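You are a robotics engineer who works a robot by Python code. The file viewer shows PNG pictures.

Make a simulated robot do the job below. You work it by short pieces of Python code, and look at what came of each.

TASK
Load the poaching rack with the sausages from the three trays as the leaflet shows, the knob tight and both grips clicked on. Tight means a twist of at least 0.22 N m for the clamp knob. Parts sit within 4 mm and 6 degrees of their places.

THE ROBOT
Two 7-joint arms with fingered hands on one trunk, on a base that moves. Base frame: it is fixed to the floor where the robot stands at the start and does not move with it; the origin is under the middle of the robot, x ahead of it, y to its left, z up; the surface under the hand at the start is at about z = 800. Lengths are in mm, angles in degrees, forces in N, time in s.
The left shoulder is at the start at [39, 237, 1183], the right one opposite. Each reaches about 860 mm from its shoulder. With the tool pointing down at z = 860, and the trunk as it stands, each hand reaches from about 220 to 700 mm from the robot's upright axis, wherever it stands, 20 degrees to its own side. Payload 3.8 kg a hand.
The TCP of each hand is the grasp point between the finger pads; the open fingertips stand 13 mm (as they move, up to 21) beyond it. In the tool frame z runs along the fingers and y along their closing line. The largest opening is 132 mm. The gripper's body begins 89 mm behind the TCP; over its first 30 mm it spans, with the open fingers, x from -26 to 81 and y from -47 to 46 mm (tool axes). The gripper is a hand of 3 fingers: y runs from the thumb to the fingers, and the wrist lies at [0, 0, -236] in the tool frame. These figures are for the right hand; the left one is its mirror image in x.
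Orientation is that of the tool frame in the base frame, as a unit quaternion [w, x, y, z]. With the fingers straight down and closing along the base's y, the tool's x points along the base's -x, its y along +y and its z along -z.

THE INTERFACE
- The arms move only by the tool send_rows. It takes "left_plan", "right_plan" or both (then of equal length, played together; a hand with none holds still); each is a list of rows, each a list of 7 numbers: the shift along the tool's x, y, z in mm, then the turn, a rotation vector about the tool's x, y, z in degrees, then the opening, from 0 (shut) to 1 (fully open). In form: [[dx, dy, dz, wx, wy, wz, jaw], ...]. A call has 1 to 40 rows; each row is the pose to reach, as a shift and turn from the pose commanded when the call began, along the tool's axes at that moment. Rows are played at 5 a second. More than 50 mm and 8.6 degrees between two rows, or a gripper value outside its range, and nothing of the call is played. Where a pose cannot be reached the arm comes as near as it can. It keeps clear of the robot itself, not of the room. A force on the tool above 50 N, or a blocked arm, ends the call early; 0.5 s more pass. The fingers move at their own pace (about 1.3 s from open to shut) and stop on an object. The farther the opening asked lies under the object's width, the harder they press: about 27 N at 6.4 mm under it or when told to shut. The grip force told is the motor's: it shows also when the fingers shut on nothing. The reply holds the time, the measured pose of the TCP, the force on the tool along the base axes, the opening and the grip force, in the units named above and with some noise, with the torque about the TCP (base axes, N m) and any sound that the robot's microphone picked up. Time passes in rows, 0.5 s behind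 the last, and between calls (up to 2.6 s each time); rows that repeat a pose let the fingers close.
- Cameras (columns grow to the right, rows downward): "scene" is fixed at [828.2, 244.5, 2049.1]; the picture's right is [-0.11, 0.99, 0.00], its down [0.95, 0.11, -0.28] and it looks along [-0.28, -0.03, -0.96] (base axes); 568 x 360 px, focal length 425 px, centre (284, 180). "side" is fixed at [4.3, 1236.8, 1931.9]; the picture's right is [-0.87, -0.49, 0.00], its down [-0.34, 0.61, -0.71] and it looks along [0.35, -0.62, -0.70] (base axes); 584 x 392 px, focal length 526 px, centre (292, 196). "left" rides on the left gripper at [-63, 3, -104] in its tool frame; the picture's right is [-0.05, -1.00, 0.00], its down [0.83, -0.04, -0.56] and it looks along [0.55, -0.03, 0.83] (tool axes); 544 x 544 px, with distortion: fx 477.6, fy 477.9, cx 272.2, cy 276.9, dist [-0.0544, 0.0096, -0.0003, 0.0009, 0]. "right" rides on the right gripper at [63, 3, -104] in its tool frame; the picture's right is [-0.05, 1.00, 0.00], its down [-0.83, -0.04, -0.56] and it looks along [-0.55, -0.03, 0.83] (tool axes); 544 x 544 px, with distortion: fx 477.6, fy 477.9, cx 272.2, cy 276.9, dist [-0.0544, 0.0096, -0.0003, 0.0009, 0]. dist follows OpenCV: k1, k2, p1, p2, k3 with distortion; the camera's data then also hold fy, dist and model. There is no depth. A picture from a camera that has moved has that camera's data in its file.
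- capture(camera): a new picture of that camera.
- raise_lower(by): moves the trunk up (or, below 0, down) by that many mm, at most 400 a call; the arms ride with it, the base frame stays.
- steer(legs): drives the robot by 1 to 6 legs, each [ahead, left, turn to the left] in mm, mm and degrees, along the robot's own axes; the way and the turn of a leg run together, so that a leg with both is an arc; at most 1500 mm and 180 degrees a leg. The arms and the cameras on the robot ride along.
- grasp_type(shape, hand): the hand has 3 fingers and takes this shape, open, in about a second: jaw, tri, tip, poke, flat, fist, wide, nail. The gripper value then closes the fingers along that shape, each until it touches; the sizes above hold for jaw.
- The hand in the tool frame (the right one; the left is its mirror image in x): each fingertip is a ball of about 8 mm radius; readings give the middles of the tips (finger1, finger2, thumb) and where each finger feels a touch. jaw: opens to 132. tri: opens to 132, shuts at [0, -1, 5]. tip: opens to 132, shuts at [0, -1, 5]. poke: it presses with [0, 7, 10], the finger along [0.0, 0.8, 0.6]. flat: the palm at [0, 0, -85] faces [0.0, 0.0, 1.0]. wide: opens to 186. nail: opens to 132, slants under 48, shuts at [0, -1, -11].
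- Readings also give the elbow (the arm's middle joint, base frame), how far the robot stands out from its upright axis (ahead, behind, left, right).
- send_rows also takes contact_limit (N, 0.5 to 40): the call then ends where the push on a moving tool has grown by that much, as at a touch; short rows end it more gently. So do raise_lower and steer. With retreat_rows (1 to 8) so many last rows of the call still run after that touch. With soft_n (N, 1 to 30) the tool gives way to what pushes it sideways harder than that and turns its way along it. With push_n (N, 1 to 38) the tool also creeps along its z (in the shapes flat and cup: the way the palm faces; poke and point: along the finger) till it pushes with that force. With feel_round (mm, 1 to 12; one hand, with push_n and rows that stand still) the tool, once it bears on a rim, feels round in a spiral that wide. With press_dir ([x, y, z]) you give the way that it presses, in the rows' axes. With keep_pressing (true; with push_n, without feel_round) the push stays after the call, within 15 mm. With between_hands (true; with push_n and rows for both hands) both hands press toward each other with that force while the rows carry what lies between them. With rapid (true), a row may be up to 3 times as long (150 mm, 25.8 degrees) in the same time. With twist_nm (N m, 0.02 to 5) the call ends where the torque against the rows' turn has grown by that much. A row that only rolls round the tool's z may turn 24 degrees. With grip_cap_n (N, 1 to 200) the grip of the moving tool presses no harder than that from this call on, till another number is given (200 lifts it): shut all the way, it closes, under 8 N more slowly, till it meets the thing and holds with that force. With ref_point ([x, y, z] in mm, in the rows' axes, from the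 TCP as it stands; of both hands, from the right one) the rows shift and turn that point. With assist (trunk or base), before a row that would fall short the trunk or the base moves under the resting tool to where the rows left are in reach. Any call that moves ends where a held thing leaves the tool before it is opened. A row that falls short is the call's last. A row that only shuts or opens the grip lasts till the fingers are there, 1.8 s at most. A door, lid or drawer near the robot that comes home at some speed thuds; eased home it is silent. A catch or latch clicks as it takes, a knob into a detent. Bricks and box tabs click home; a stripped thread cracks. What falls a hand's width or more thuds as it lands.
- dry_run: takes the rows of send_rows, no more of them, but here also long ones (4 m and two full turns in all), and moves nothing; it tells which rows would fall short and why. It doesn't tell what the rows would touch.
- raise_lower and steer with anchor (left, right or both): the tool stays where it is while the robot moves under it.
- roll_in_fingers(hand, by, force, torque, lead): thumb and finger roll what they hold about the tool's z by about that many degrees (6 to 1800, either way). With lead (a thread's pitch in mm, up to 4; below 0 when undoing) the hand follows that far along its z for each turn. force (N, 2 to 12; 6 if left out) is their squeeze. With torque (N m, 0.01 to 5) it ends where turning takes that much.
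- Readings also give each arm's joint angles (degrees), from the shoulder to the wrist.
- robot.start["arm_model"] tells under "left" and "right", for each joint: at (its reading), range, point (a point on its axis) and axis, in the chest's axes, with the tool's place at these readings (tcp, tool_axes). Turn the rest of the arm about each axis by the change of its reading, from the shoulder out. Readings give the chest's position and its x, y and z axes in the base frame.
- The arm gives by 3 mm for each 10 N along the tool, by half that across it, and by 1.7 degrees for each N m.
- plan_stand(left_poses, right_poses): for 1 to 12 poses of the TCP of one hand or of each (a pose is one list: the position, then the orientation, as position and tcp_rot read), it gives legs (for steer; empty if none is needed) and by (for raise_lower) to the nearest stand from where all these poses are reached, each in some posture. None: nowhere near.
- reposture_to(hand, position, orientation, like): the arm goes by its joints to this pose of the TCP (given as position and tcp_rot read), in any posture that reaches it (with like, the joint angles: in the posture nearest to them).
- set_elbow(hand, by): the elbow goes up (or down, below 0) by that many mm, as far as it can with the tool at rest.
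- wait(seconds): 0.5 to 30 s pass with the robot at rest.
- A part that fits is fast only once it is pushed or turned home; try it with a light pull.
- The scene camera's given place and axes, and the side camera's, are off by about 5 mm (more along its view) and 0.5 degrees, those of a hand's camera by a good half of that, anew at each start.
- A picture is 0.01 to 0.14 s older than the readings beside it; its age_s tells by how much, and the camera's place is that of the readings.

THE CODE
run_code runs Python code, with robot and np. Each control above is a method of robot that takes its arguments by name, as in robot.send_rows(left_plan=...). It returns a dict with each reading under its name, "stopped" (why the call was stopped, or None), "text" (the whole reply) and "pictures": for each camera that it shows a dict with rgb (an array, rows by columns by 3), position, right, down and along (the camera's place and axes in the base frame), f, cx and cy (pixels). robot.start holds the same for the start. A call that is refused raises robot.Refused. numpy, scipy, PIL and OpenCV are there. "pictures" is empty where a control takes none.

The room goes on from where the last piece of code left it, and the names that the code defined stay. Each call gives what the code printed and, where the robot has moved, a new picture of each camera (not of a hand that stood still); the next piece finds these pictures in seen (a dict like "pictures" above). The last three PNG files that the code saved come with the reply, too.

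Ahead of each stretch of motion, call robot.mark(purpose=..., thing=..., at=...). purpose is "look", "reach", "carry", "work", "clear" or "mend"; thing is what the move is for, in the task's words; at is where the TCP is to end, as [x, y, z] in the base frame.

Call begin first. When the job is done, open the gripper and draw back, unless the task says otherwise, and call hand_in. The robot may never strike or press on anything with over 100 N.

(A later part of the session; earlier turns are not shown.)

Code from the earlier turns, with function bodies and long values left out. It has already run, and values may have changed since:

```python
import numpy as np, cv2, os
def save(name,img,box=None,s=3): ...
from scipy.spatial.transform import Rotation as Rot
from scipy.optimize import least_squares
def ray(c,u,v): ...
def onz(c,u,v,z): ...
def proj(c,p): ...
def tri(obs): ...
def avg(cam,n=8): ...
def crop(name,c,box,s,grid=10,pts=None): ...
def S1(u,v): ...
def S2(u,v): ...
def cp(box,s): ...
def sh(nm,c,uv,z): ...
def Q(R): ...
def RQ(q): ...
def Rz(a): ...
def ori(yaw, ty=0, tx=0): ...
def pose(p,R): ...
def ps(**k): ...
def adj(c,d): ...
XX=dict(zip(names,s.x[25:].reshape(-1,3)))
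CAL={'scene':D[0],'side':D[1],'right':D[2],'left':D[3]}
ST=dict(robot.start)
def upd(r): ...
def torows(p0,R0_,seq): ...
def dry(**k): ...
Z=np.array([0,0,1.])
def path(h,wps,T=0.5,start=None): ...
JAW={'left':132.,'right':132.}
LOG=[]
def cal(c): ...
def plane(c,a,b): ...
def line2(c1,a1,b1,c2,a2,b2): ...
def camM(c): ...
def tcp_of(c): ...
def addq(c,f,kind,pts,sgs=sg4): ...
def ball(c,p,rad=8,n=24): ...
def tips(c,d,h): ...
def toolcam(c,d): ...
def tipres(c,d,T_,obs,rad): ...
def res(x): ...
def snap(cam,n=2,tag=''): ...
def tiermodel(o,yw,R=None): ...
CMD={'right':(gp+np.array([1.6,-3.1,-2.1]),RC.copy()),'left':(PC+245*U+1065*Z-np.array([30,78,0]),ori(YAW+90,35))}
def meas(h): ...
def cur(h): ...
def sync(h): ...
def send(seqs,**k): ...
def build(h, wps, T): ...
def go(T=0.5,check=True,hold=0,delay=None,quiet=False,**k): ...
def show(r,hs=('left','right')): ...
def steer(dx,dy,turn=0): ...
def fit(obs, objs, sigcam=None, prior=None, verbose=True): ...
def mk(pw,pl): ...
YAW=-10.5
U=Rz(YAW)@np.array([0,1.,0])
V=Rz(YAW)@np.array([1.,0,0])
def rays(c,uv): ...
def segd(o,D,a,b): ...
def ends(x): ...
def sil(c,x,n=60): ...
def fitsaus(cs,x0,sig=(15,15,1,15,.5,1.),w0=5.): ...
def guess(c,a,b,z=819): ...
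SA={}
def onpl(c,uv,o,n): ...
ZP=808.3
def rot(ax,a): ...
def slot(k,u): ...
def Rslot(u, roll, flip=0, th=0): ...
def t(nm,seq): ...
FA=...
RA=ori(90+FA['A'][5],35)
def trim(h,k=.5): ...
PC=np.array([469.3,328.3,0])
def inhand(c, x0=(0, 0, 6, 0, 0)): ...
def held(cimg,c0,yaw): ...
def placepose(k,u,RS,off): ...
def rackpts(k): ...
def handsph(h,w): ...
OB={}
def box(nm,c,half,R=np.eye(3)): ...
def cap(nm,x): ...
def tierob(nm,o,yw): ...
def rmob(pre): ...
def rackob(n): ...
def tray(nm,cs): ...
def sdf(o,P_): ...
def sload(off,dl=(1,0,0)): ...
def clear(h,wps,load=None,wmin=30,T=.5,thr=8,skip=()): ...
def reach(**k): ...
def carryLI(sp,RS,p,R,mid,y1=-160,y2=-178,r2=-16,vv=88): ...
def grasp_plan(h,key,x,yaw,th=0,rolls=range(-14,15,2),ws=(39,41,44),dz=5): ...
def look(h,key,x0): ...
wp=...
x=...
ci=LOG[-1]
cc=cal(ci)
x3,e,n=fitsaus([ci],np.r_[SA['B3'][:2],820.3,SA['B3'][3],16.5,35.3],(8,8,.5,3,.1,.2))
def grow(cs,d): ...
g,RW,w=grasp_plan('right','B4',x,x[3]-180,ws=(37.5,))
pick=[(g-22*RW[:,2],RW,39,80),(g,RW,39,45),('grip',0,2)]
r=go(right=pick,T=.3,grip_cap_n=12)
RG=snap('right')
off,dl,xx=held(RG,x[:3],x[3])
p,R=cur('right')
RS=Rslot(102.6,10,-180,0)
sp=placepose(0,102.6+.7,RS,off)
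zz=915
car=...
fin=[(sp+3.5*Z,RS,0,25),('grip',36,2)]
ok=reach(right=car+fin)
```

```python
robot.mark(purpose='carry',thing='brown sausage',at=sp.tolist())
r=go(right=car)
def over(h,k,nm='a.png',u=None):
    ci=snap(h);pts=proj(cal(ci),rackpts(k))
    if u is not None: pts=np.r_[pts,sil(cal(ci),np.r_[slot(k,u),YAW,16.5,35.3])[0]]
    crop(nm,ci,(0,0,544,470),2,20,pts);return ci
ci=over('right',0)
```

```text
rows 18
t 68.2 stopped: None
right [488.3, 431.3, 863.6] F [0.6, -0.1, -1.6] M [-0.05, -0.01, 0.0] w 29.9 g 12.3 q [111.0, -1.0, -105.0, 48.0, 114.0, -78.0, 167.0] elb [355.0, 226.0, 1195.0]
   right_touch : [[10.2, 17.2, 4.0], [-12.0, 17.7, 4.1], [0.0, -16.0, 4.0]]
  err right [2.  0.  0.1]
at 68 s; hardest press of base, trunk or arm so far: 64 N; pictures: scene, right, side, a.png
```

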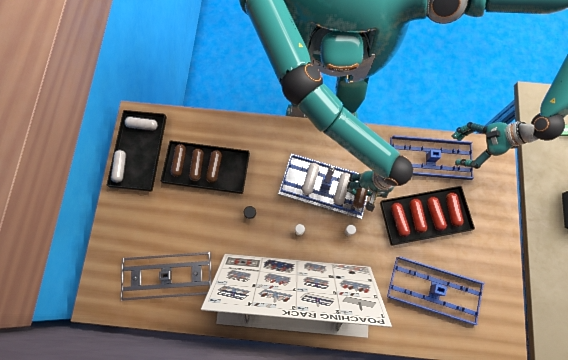

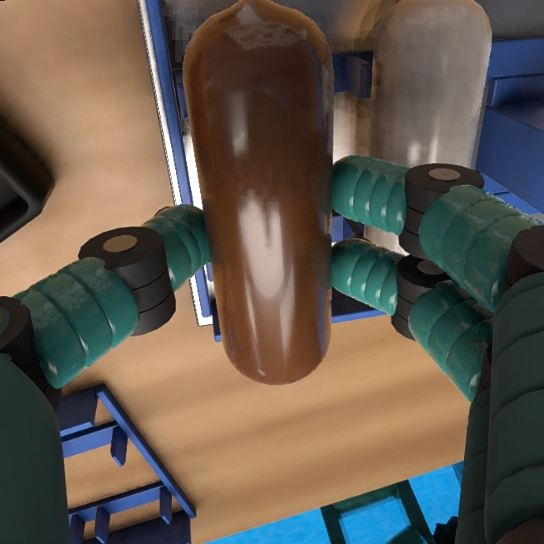

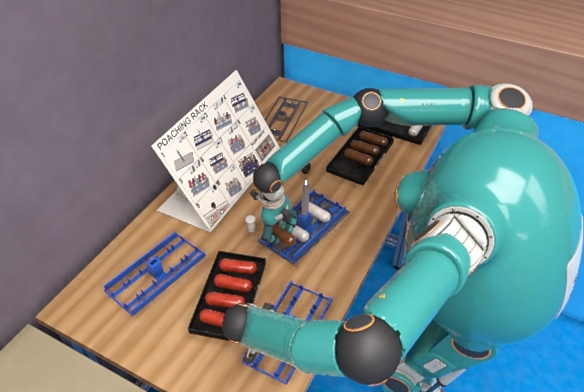

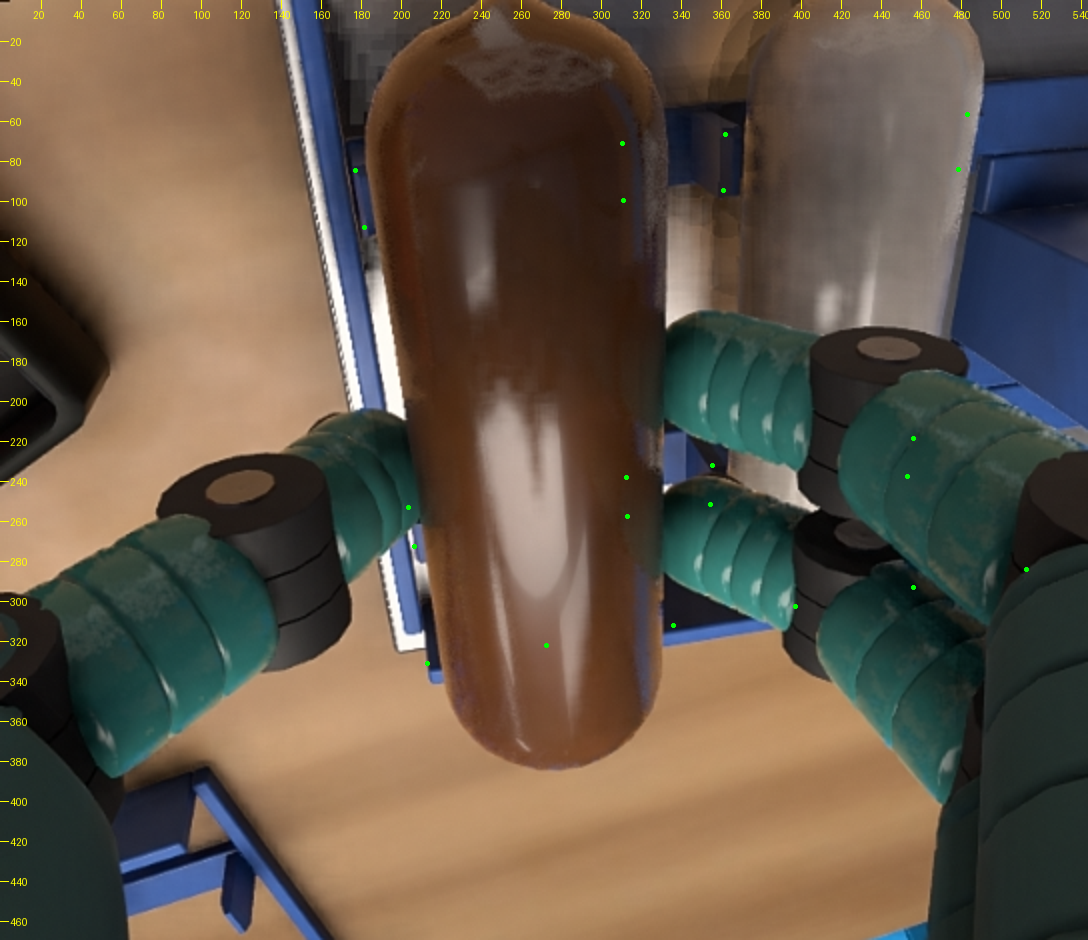

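```python
trim('right',.3)
r=go(right=[(sp+3*Z,RS,0,25),('grip',36,2)],T=0.2,contact_limit=5)
ci=over('right',0,u=102.6)
cap('s0LO',np.r_[slot(0,102.6),YAW,16.5,35.3])
g,RW,w=grasp_plan('right','B3',SA['B3'],SA['B3'][3]-180,ws=(39,41))
p,R=cur('right');zz=910
wp=[(p-26*R[:,2],R,w+1,70),(p-15*V+62*Z,R,w+1,140),(PC-62*V+60*U+zz*Z,ori(-174),w+1),(PC-70*V-40*U+zz*Z,ori(-168),w+1),(g+np.array([-10,60,85]),RW,w+1),(g-52*RW[:,2],RW,w+1,140)]
a=clear('right',wp,T=.4,thr=15);ok=reach(right=wp)
if ok and not r['stopped']:
    robot.mark(purpose='reach',thing='brown sausage',at=g.tolist())
    r=go(right=wp,T=.4);x,n=look('right','B3',SA['B3'])
```

```text
rows 9
t 70.6 stopped: None
right [485.1, 431.7, 834.8] F [-0.1, -0.6, -0.2] M [0.0, 0.0, -0.02] w 34.8 g 0.1 q [109.0, -2.0, -108.0, 47.0, 115.0, -75.0, 167.0] elb [354.0, 235.0, 1181.0]
   left_mean force : [0.56, 0.2, -0.21]
   right_mean force : [-0.35, -0.61, -0.08]
  err right [-1.2  0.4  0.3]
grasp B3 clear 2.2 roll -12 open 39 shift -1
clear 19 rows [(1.8, 'hand', 's0LO', 1), (4.0, 'hand', 's0LI', 1), (4.2, 'hand', 'T0 pin-1_83', 1), (5.3, 'hand', 'T0 pin-1_68', 1), (7.2, 'hand', 'T0 pin1_83', 1), (8.1, 'hand', 'T0 pin1_68', 1), (9.3, 'hand', 'plate', 1), (12.0, 'hand', 'post', 10), (13.1, 'hand', 'T0 pin-1_121', 1)]
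every row is in reach
rows 19
t 74.9 stopped: None
right [453.5, 1.2, 874.4] F [0.3, -0.2, -0.7] M [0.02, -0.03, 0.01] w 39.9 g 0.2 q [114.0, 69.0, -124.0, 112.0, 92.0, -62.0, 153.0] elb [298.0, -129.0, 1291.0]
  err right [-0.1  0.8 -1.4]
B3 seen [453.7 -13.8 818.8  -1.8  16.5  35.3] 0.29 55 shift [ 0.7 -1.4]
at 75 s; hardest press of base, trunk or arm so far: 64 N; pictures: scene, right, side, a.png, look.png
```

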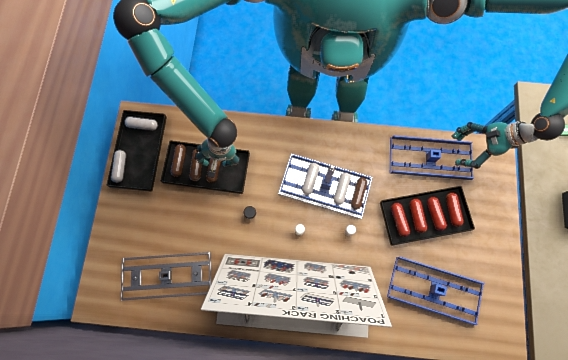

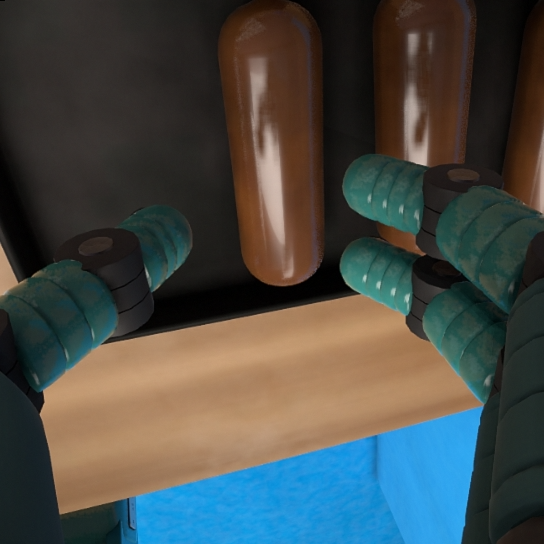

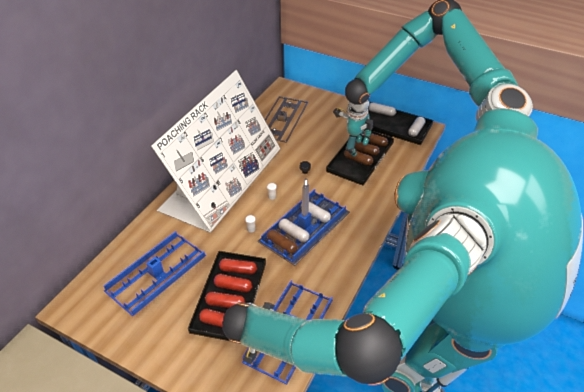

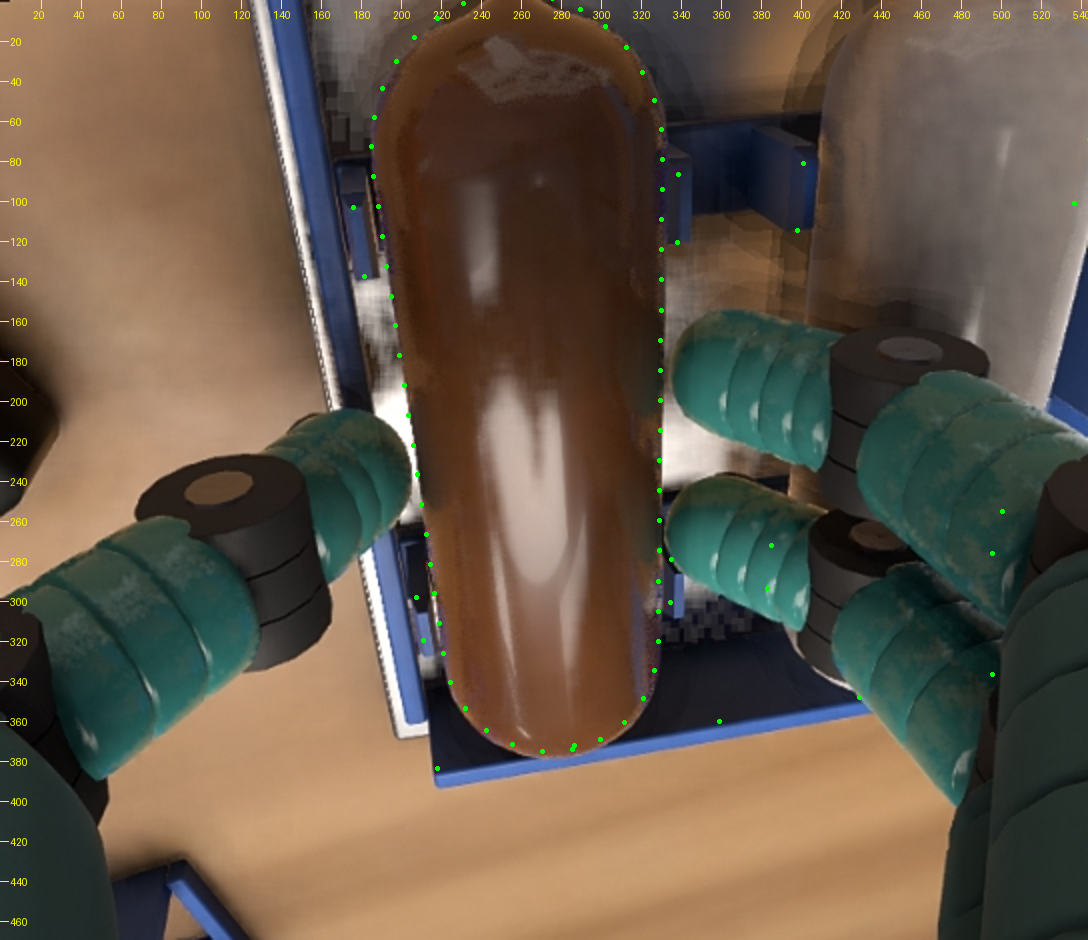

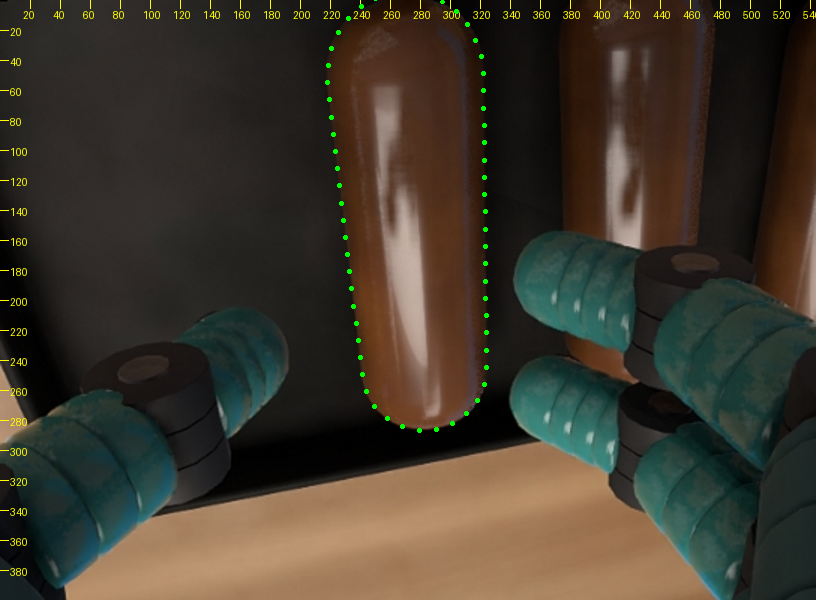

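```python
def pick(h,key,x,yaw,name,th=0,rolls=range(-14,15,2)):
    trim(h,.5);x=x.copy();x[2]=(x[2]+820.3)/2
    g,RW,w=grasp_plan(h,key,x,yaw,th,rolls,ws=(ST[h+'_width']-1.5,));j=JAW[h]
    robot.mark(purpose='reach',thing=name,at=g.tolist())
    r=go(**{h:[(g-22*RW[:,2],RW,j,80),(g,RW,j,45),('grip',0,2)]},T=.3,grip_cap_n=12);RG=snap(h);off,dl,xx=held(RG,x[:3],x[3]);OB.pop(key)
    assert not r['stopped'] and 27<r[h+'_width']<34 and abs(off[0])<5
    return off,dl
def place_plan(h,k,u,flip,off,rolls,lift=3.,th=0,du=0.):
    best=None
    for ro in rolls:
        RS=Rslot(u,ro,flip,th);sp=placepose(k,u+du,RS,off);S_=handsph(h,36);P_=sp+lift*Z+S_[:,:3]@RS.T
        ds={n:(sdf(o,P_)-S_[:,3]).min() for n,o in OB.items()};m=min(ds.values())
        if best is None or min(m,4.5)-.02*abs(ro)>best[0]: best=(min(m,4.5)-.02*abs(ro),m,ro,min(ds,key=ds.get),RS,sp)
    print('place clear %.1f roll %d (%s)'%best[1:4]);return best[4],best[5]
off,dl=pick('right','B3',x,x[3]-180,'brown sausage')
RS,sp=place_plan('right',0,-102.6,-180,off,range(-16,1,2),du=-.5)
p,R=cur('right')
car=[(p+55*Z,R,0,130),(sp-50*U+70*Z,RS,0),(sp+32*Z,RS,0,110)];fin=[(sp+3*Z,RS,0,25),('grip',36,2)]
a=clear('right',car+fin,sload(off,dl),thr=15,skip=('B2','table'));ok=reach(right=car+fin)
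if ok and a>-1:
    robot.mark(purpose='carry',thing='brown sausage',at=sp.tolist())
    r=go(right=car);ci=over('right',0)
```

```text
grasp B3 clear 1.2 roll -12 open 38 shift -2
rows 9
t 77.5 stopped: None
right [453.6, -10.3, 822.9] F [0.4, 0.0, -0.1] M [0.01, 0.0, -0.05] w 30.2 g 11.7 q [107.0, 66.0, -125.0, 109.0, 87.0, -56.0, 154.0] elb [310.0, -130.0, 1257.0]
   left_mean force : [-0.2, 0.42, -0.12]
   right_mean force : [-0.13, -0.02, 0.53]
   right_touch : [[9.9, 17.1, 4.1], [-12.2, 17.2, 3.1], [-0.3, -16.9, 3.9]]
  err right [-0.2  0.5 -1.1]
held [454.1 -11.9 820.4  -1.8  16.5  35.3] 0.22 51 tool [ 0.9 -0.1  3.2] [ 1.    -0.005  0.001]
place clear 2.6 roll -8 (s0RI)
clear 20 rows [(0.6, 'load', 'T0 pin-1_-121', 18), (0.9, 'load', 'T0 pin1_-121', 18), (1.5, 'hand', 'T0 pin-1_-121', 19), (1.6, 'load', 'T0 pin1_-83', 20), (1.9, 'load', 'T0 pin-1_-83', 20), (2.0, 'hand', 's0RI', 20), (3.0, 'load', 'T0 rail-1', 18), (3.0, 'load', 'T0 rail1', 20), (3.2, 'hand', 'T0 pin1_-121', 19), (3.6, 'load', 'T0 wall-1', 20)]
every row is in reach
rows 13
t 80.6 stopped: None
right [449.4, 225.0, 866.0] F [0.5, 0.2, -0.6] M [0.01, 0.01, -0.01] w 29.5 g 12.2 q [123.0, 43.0, -129.0, 110.0, 109.0, -33.0, 172.0] elb [358.0, 11.0, 1320.0]
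   right_touch : [[11.0, 16.7, 4.4], [-12.4, 17.5, 4.1], [-0.4, -17.2, 4.5]]
  err right [-0.1 -1.5  3. ]
at 81 s; hardest press of base, trunk or arm so far: 64 N; pictures: scene, right, side, a.png
```

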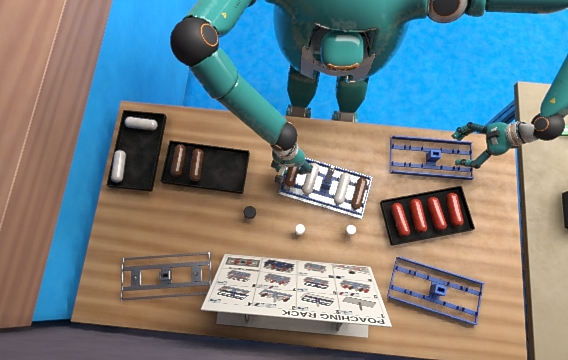

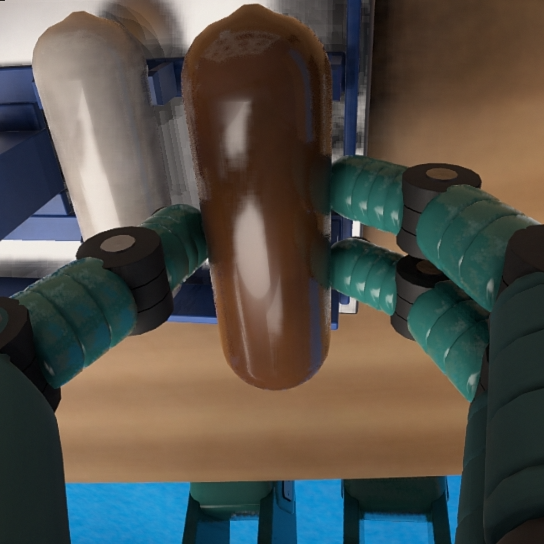

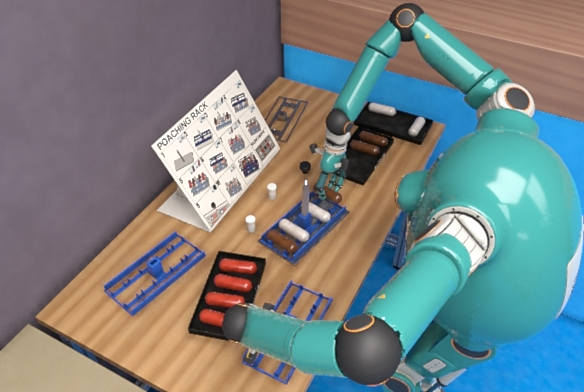

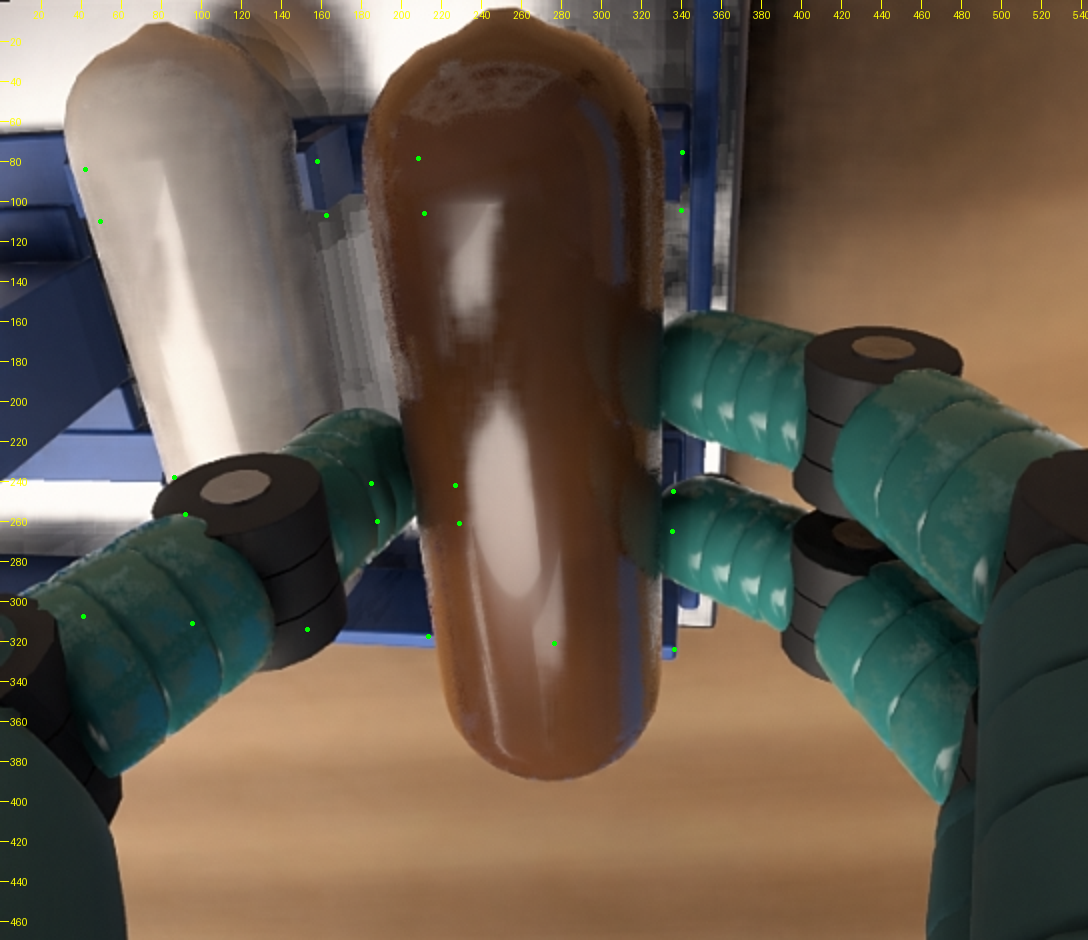

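```python
print(np.degrees(Rot.from_matrix(meas('right')[1]@CMD['right'][1].T).as_rotvec()))
trim('right',.4)
r=go(right=[(sp+1.0*U+.7*V+3*Z,RS,0,25),('grip',36,2)],T=0.2,contact_limit=5)
ci=over('right',0,u=-102.6);cap('s0RO',np.r_[slot(0,-102.6),YAW,16.5,35.3])
LA=snap('left')
crop('b.png',LA,(150,0,400,270),5,20,proj(cal(LA),tiermodel(np.r_[FA['A'][:2],801],FA['A'][5])))
```

```text
[0.04798633 0.02286202 0.29133744]
rows 10
t 83.2 stopped: None
right [450.8, 227.8, 833.3] F [-0.5, -0.1, 0.1] M [0.01, 0.04, 0.0] w 34.2 g 0.0 q [123.0, 38.0, -134.0, 108.0, 110.0, -26.0, 173.0] elb [368.0, 34.0, 1309.0]
   left_mean force : [0.45, -0.12, 0.04]
   right_mean force : [-0.23, 0.44, 0.02]
  err right [ 0.4  0.4 -0.7]
at 83 s; hardest press of base, trunk or arm so far: 64 N; pictures: scene, right, side, a.png, b.png
```

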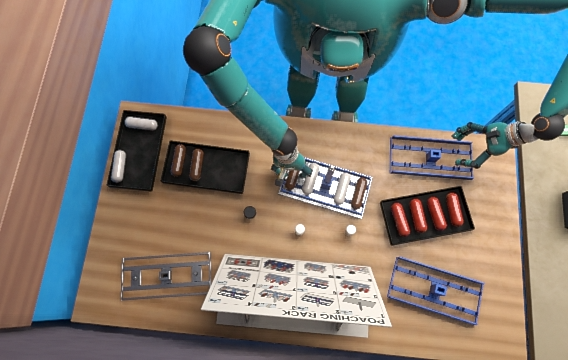

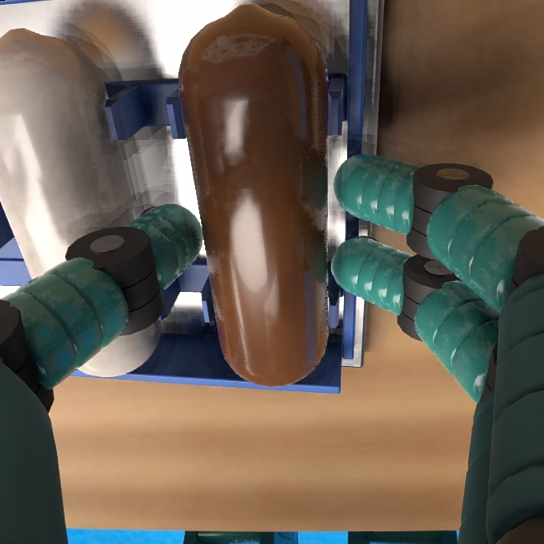

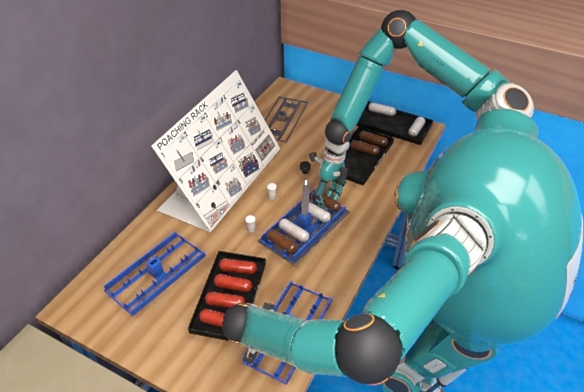

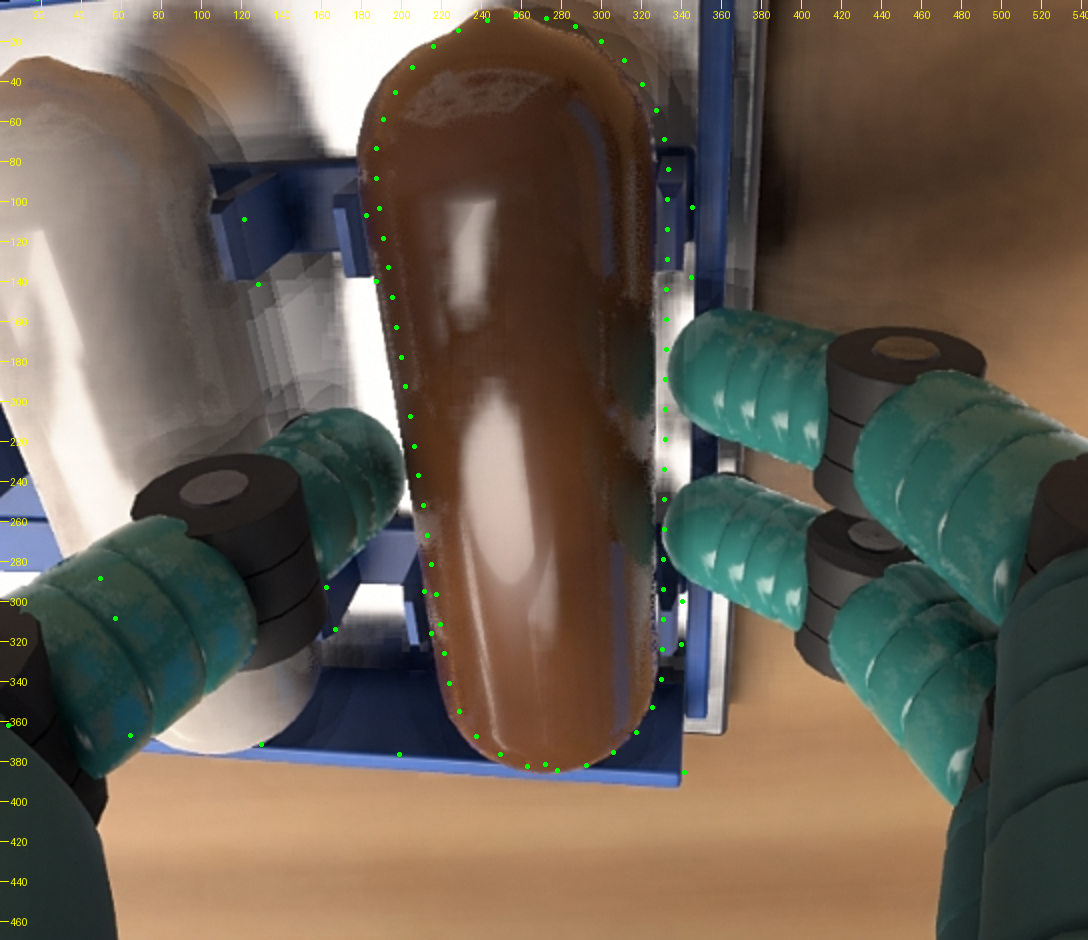

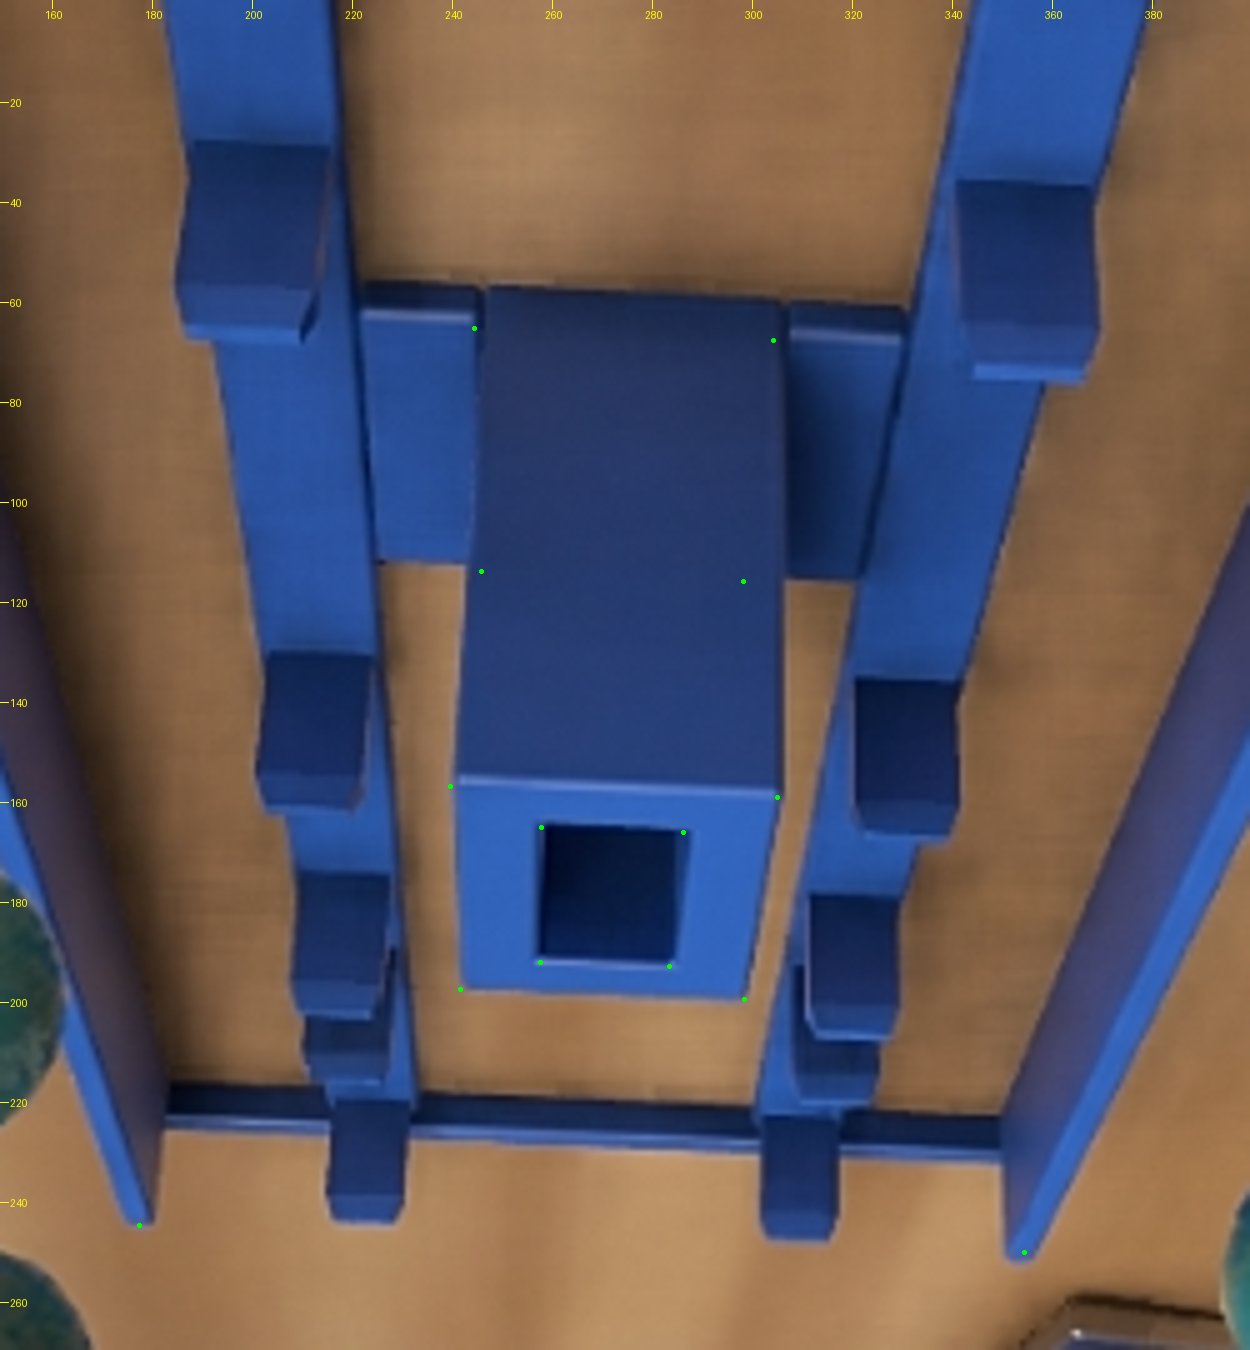

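```python
trim('left',.6)
hubA=np.r_[FA['A'][:2]+[.3,.3],0];gA=hubA+833*Z-5*RA[:,2]
wl=[(gA-14*RA[:,2],RA,46,110),(gA,RA,44,45),('grip',0,2)]
clear('left',wl,T=.4,thr=12,wmin=24)
g,RW,w=grasp_plan('right','B2',SA['B2'],SA['B2'][3]-180,ws=(39,41))
p,R=cur('right')
wr=[(p-26*R[:,2],R,w+1,70),(p-25*U+65*Z,ori(-183),w+1,140),(g+np.array([0,50,75]),RW,w+1),(g-52*RW[:,2],RW,w+1,140)]
a=clear('right',wr,T=.4,thr=15);ok=reach(right=wr,left=wl)
if ok:
    robot.mark(purpose='reach',thing='second blue tier',at=gA.tolist())
    r=go(right=wr,left=wl,T=.4);xB2,n=look('right','B2',SA['B2']);LA1=snap('left');crop('b.png',LA1,(130,0,430,340),4,20,proj(cal(LA1),tiermodel(hubA+801*Z,FA['A'][5])))
```

```text
clear 9 rows [(-0.5, 'hand', 'tA hub', 9), (9.4, 'hand', 'tA pin-1_29', 7)]
grasp B2 clear 3.5 roll -10 open 39 shift 0
clear 13 rows [(1.4, 'hand', 's0RO', 1), (1.6, 'hand', 's0RI', 1), (3.2, 'hand', 'T0 pin-1_-121', 1), (3.6, 'hand', 'T0 pin1_-121', 1), (9.5, 'hand', 'plate', 1), (10.4, 'hand', 'T0 rail-1', 1), (10.6, 'hand', 'T0 rail1', 1)]
every row is in reach
rows 13
t 86.2 stopped: None
left [344.1, 646.6, 835.7] F [-0.7, 1.3, 0.4] M [-0.01, 0.03, 0.01] w 18.1 g 26.8 q [41.0, 100.0, -65.0, 114.0, -48.0, 43.0, -3.0] elb [118.0, 865.0, 1213.0]
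right [454.3, -58.0, 874.2] F [-0.8, 0.1, -0.3] M [0.03, 0.0, 0.0] w 39.5 g 0.0 q [112.0, 78.0, -124.0, 110.0, 92.0, -60.0, 138.0] elb [261.0, -164.0, 1285.0]
   left_touch : [[-12.2, 12.7, 4.4], [11.0, 12.1, 4.7], [-0.4, -11.9, 3.4]]
  err left [ 0.9  0.7 -1.4]
  err right [-0.9 -0.9 -1.9]
B2 seen [454.8 -67.6 819.    2.   16.5  35.3] 0.27 56 shift [-0.8 -0.6]
at 86 s; hardest press of base, trunk or arm so far: 64 N; pictures: scene, right, left, side, look.png, b.png
```

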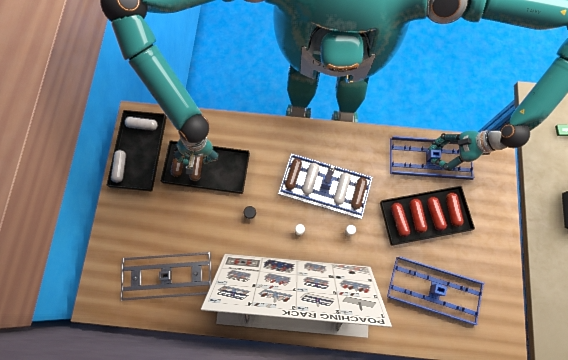

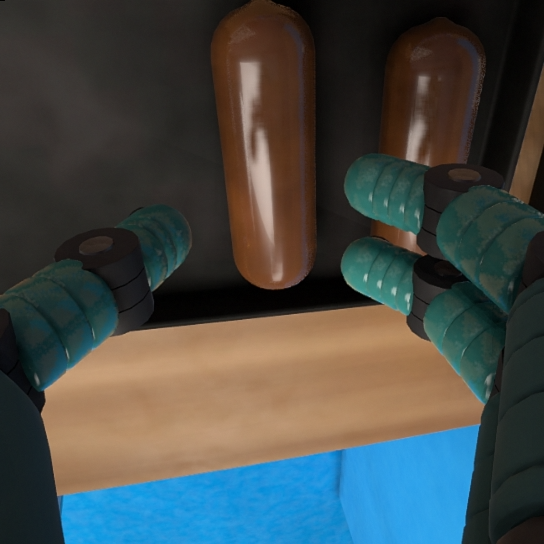

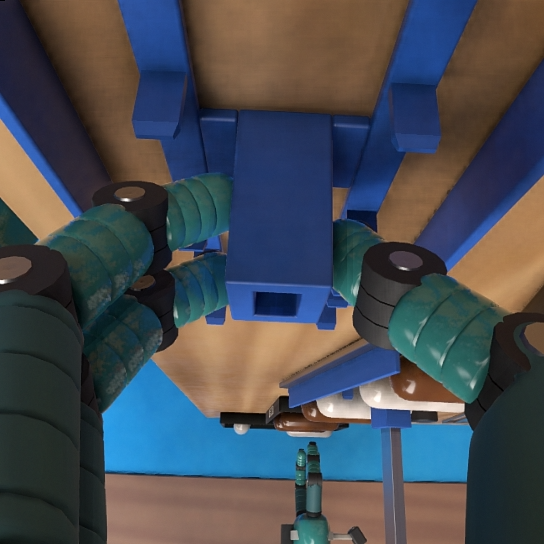

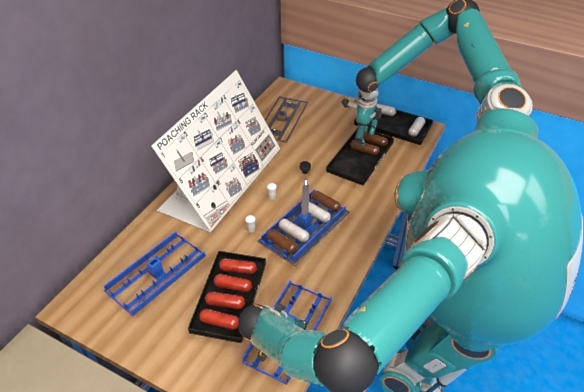

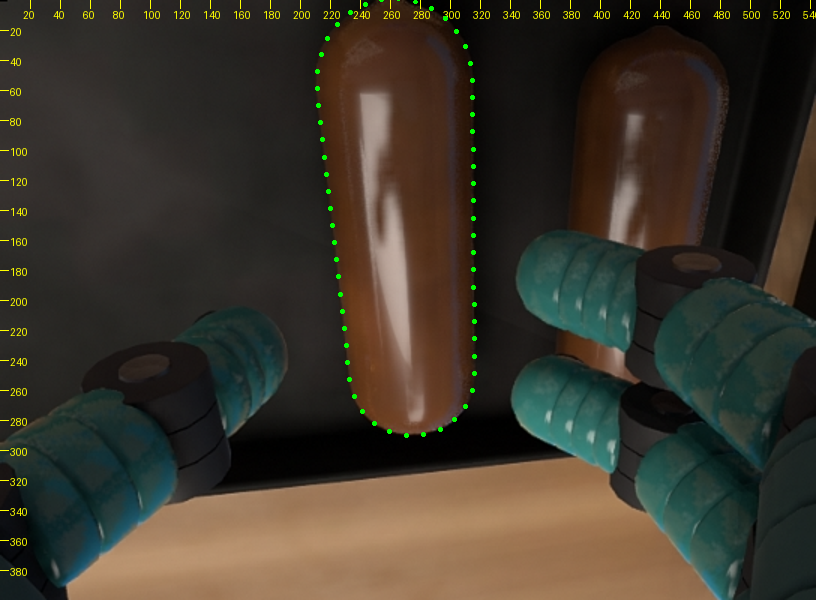

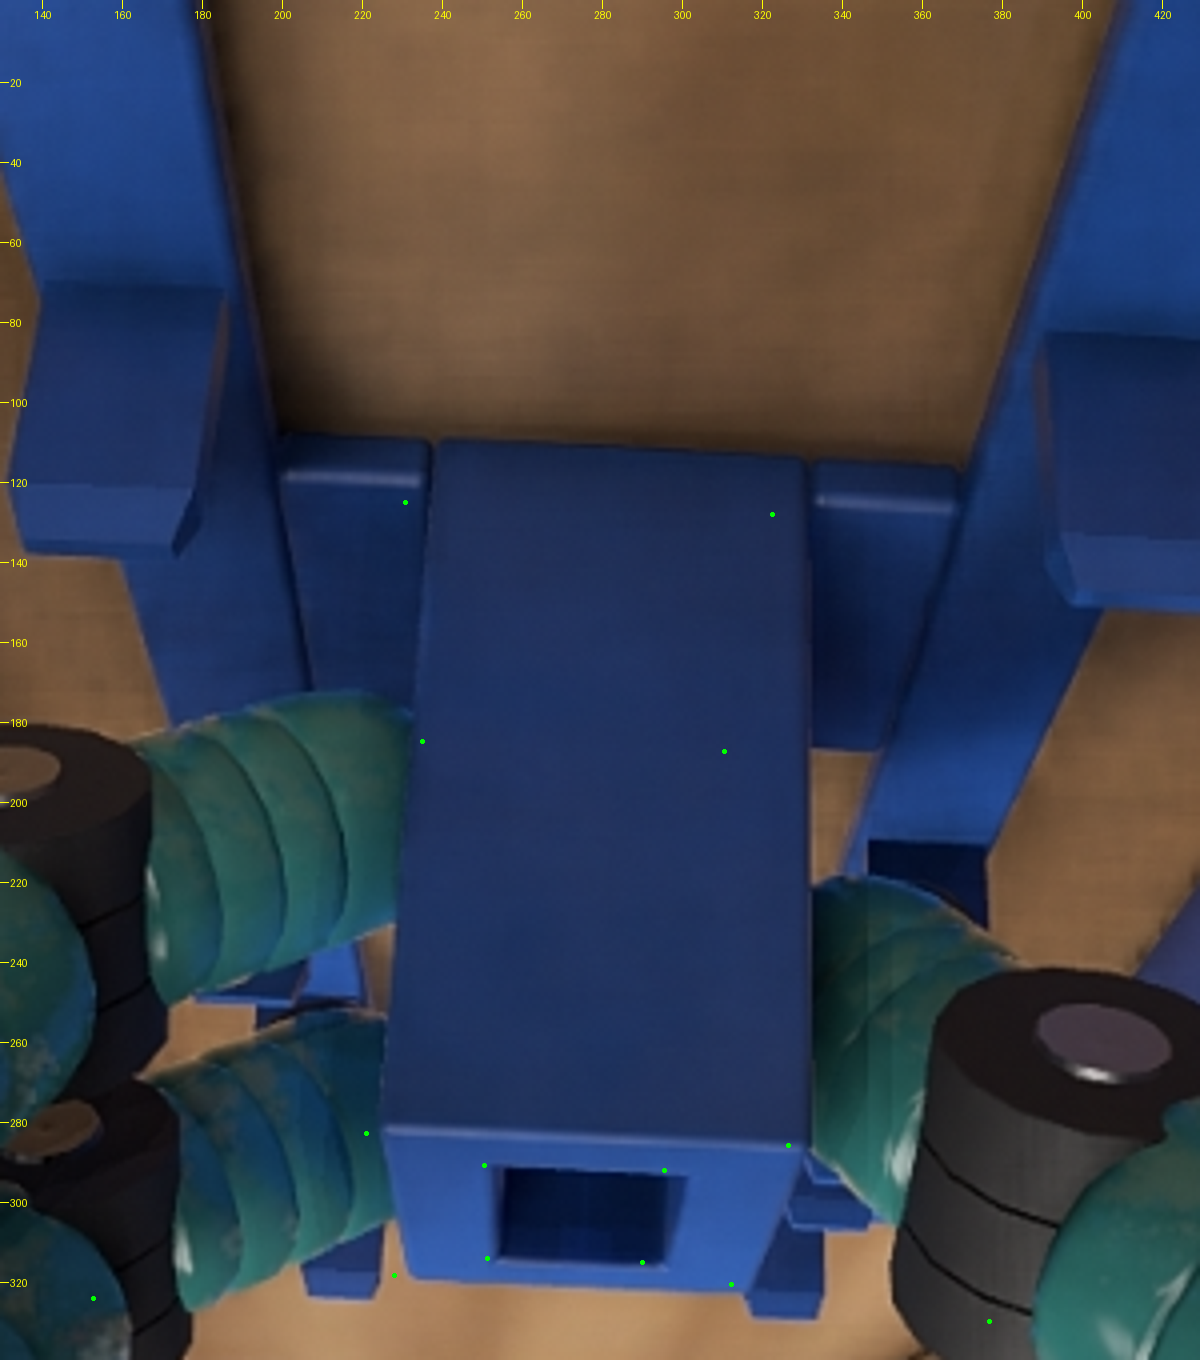

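```python
g4=cp((130,0),4)
def fit_tool(c,obs,x0,sig):
    cc=cal(c)
    def pz(x): return x[:3],Rz(x[5])@Rot.from_rotvec(np.radians([x[3],x[4],0])).as_matrix()
    def rs(x):
        o,R=pz(x);return np.r_[np.concatenate([(proj(cc,o+R@np.array(l,float))[0]-uv)/.5 for l,uv in obs]),(x-x0)/sig]
    s=least_squares(rs,x0,loss='soft_l1');o,R=pz(s.x);p,Rt=tcp_of(c);print(s.x.round(2),s.fun.round(1));return Rt.T@(o-p),Rt.T@R
a_,b_=14.65,12.05
oA=[((-b_,a_,47),g4(383,1130)),((b_,a_,47),g4(811,1148)),((b_,-a_,47),g4(746,1293)),((-b_,-a_,47),g4(408,1279)),((-b_,a_,0),g4(434,438)),((b_,a_,0),g4(808,457)),((-22,14.65,3),g4(281,476)),((22,14.65,3),g4(962,504)),((-32.5,31.4,3),(141,70)),((32.5,31.4,3),(437,85))]
ToA,TRA=fit_tool(LA1,oA[:8],np.r_[hubA[:2],801,0,0,FA['A'][5]],np.array([3,2,1.5,.3,.3,1.]))
print(ToA,Rot.from_matrix(RA@TRA).as_euler('xyz',degrees=True))
YT=-10.3
RPA=Rz(YT)@TRA.T
def tcp_for(o,R,To): return np.array(o)-R@To
def tload(To,TR,wl=122.8,H=47): 
    pts=[(v,u,h,3) for v in(-56,56) for u in np.linspace(-wl,wl,13) for h in(3,18)]+[(v,u,3,3) for v in(-28,0,28) for u in np.linspace(-wl,wl,13) if v!=0 or abs(u)>100]
    P_=np.array(pts,float);return np.c_[To+P_[:,:3]@TR.T,P_[:,3]]
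rmob('tA');p,R=cur('left');tp=tcp_for(PC+1001*Z,RPA,ToA)
wl=[(p+50*Z,R,0,120),(np.array([400,560,1000]),R,0),(tp+95*U+22*Z,RPA,0),(tp+20*U+12*Z,RPA,0,150),(tp,RPA,0,60)]
a=clear('left',wl,tload(ToA,TRA),thr=25,wmin=20,skip=('table',));ok=reach(left=wl)
```

```text
[345.03 646.67 802.24  -0.03  -0.86   2.  ] [-0.7 -0.1  3.9 -0.   4.3 -1.3 -0.2 -1.3 -0.6  2.1 -0.2  1.5 -3.8 -1.4  0.7  0.9  0.6  1.8  0.8 -0.1 -2.9  0. ]
[-19.24069621  -0.15086813  27.46588766] [ 0.39890506 -0.39230143  2.3226166 ]
clear 17 rows [(12.9, 'load', 'post', 10)]
every row is in reach
at 86 s; hardest press of base, trunk or arm so far: 64 N; pictures: scene, side
```

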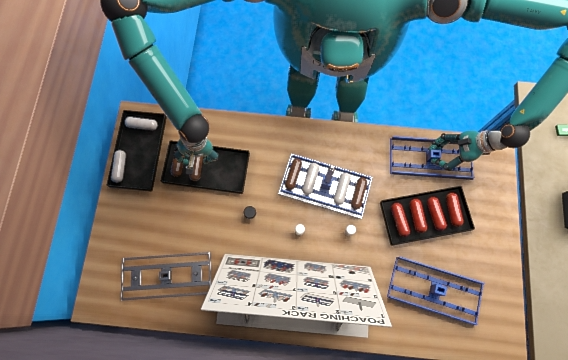

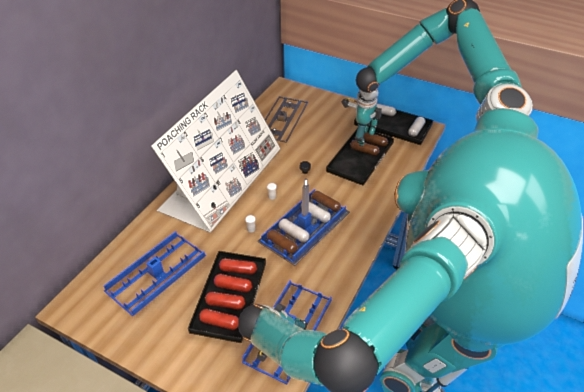

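```python
g5=cp((150,0),5)
def obsA(H,a_=14.65,b_=12.05):
    return [(LA1,'G',(-b_,a_,H),g4(383,1130),.5),(LA1,'G',(b_,a_,H),g4(811,1148),.5),(LA1,'G',(b_,-a_,H),g4(746,1293),.5),(LA1,'G',(-b_,-a_,H),g4(408,1279),.5),(LA1,'G',(-b_,a_,0),g4(434,438),.5),(LA1,'G',(b_,a_,0),g4(808,457),.5),
    (LA,'A',(-b_,a_,H),g5(454,780),.5),(LA,'A',(b_,a_,H),g5(783,795),.5),(LA,'A',(b_,-a_,H),g5(748,999),.5),(LA,'A',(-b_,-a_,H),g5(461,988),.5),(LA,'A',(-b_,a_,0),g5(484,285),.5),(LA,'A',(b_,a_,0),g5(783,298),.5),(LA,'A',(-58.1,-122.8,20.6),g5(128,1224),.5),(LA,'A',(58.1,-122.8,20.6),g5(1033,1261),.5)]
for H in(47,48,49):
    print(H);F=fit(obsA(H),{'G':(np.array([344,643,801,0,0,2]),np.array([5,5,2,.1,.1,1])),'A':(np.array([343,643,801,0,0,2]),np.array([2,2,2,.1,.1,1]))})
    p,Rt=tcp_of(LA1);cc=adj(LA1,CAL['left']+F['E'][0]);cn_=cal(LA1)
    o=camM(cn_)@camM(cc).T@(F['G'][:3]-cc['position'])+cn_['position'];print('tool',Rt.T@(o-p),o)
```

```text
47
G [344.21 647.04 802.06  -0.    -0.04   1.73]
A [342.79 645.59 802.49  -0.    -0.04   1.69]
E [[-0.01 -0.18  0.2   0.06 -0.08 -0.7 ]
 [ 0.03 -0.14  0.55  0.02 -0.05 -0.32]] 
res [-0.5 -0.   5.2  0.2  3.5 -0.8 -1.7 -0.9 -1.1  0.5 -0.   0.6 -1.  -0.2  1.4 -0.5  0.6  0.3 -0.4  0.  -0.9  0.1  0.6  0.6  1.2  0.4 -2.4 -0.9]
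tool [-19.50015956  -0.0033024   27.04501058] [344.86447669 647.11960856 802.42836687]
48
G [344.18 645.51 800.63  -0.03  -0.05   1.92]
A [342.8  645.08 800.21  -0.05  -0.04   1.65]
E [[-0.02  0.12  0.05  0.19 -0.09 -0.85]
 [ 0.02  0.32  0.28  0.41 -0.04 -0.31]] 
res [-0.3  0.3  1.8  0.7  1.8 -0.8 -1.2 -1.   0.1  0.1 -2.1  0.1 -0.4  0.   0.8 -0.3  0.1  0.9 -0.   0.6 -0.2 -0.5 -0.1  0.1  2.   0.  -3.5 -1.2]
tool [-18.94363524  -0.06193286  29.28311334] [344.98552825 645.37167822 800.9275848 ]
49
G [344.2  644.33 798.91  -0.05  -0.05   1.86]
A [342.79 644.79 797.58  -0.07  -0.04   1.62]
E [[-0.02  0.38 -0.08  0.49 -0.08 -0.73]
 [ 0.02  0.62  0.16  0.88 -0.04 -0.3 ]] 
res [ 0.7  0.7 -0.1  0.7  0.6 -0.5 -0.6 -0.3  0.5 -0.1 -4.8 -0.5  0.1  0.2  0.3 -0.1 -0.3  1.5  0.2  1.2  0.5 -1.  -0.8 -0.5  2.7  0.1 -4.5 -1.1]
tool [-18.38968503   0.01672989  31.39340519] [344.96632567 643.69593091 799.52834122]
at 86 s; hardest press of base, trunk or arm so far: 64 N; pictures: none, as the robot has not moved
```

```python
CAL['left'][5]-=0.5;HH=47.7
def slot(k,u): return PC+u*U+(ZP+HH*k+19.5)*Z
def rackpts(k):
    o=PC+(ZP+HH*k)*Z;return np.array([o+u*U+v*V+19*Z for u in(-121.7,-83.5,-68,-29.7,29.7,68,83.5,121.7) for v in(-31.5,-23.5,23.5,31.5)]+[o+u*U+v*V+HH*Z for u in(-14.65,14.65) for v in(-12,12)]+[o+u*U+v*V+20.6*Z for u in(-122.8,-100,-75,-50,-25,0,25,50,75,100,122.8) for v in(-58.1,58.1)])
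ToA=np.array([-18.9,-.05,29.3]);TRA=tcp_of(LA1)[1].T@Rz(1.9);RPA=Rz(YT)@TRA.T
p,R=cur('left');tp=tcp_for(PC+1001*Z,RPA,ToA)
wl=[(p+50*Z,R,0,120),(np.array([400,570,1005]),R,0),(tp+105*U+26*Z,RPA,0),(tp+20*U+14*Z,RPA,0,150),(tp,RPA,0,60)]
robot.mark(purpose='carry',thing='second blue tier',at=(tp-145*Z).tolist())
r=go(left=wl)
LA2=snap('left');S_=snap('scene',6)
def postpts(): return np.array([PC+v*V+u*U+z*Z for v,u,z in((-4.8,9,962),(4.8,9,962),(-4.8,9,930),(4.8,9,930),(-4.8,9,900),(4.8,9,900),(-4,4,973),(4,4,973),(-4,0,989),(4,0,989),(0,0,991))])
p,R=tcp_of(LA2);print('hub bottom',p+R@ToA,PC)
crop('a.png',LA2,(130,0,430,340),4,20,np.r_[proj(cal(LA2),postpts()),proj(cal(LA2),tiermodel(p+R@ToA,0,R@TRA))])
crop('b.png',S_,(270,115,400,230),11,10,proj(cal(S_),tiermodel(p+R@ToA,0,R@TRA)))
```

```text
rows 18
t 90.3 stopped: None
left [469.0, 329.0, 1037.0] F [0.2, -0.1, -1.5] M [-0.01, 0.0, 0.02] w 18.0 g 26.6 q [88.0, 56.0, -60.0, 102.0, -68.0, 69.0, 52.0] elb [343.0, 718.0, 1186.0]
   left_touch : [[-12.0, 13.4, 4.9], [10.4, 12.9, 5.6], [-0.7, -10.6, 4.5]]
  err left [-0.3 -0.9  1.2]
hub bottom [ 468.18520445  327.08961235 1002.75767155] [469.3 328.3   0. ]
at 90 s; hardest press of base, trunk or arm so far: 64 N; pictures: scene, left, side, a.png, b.png
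```

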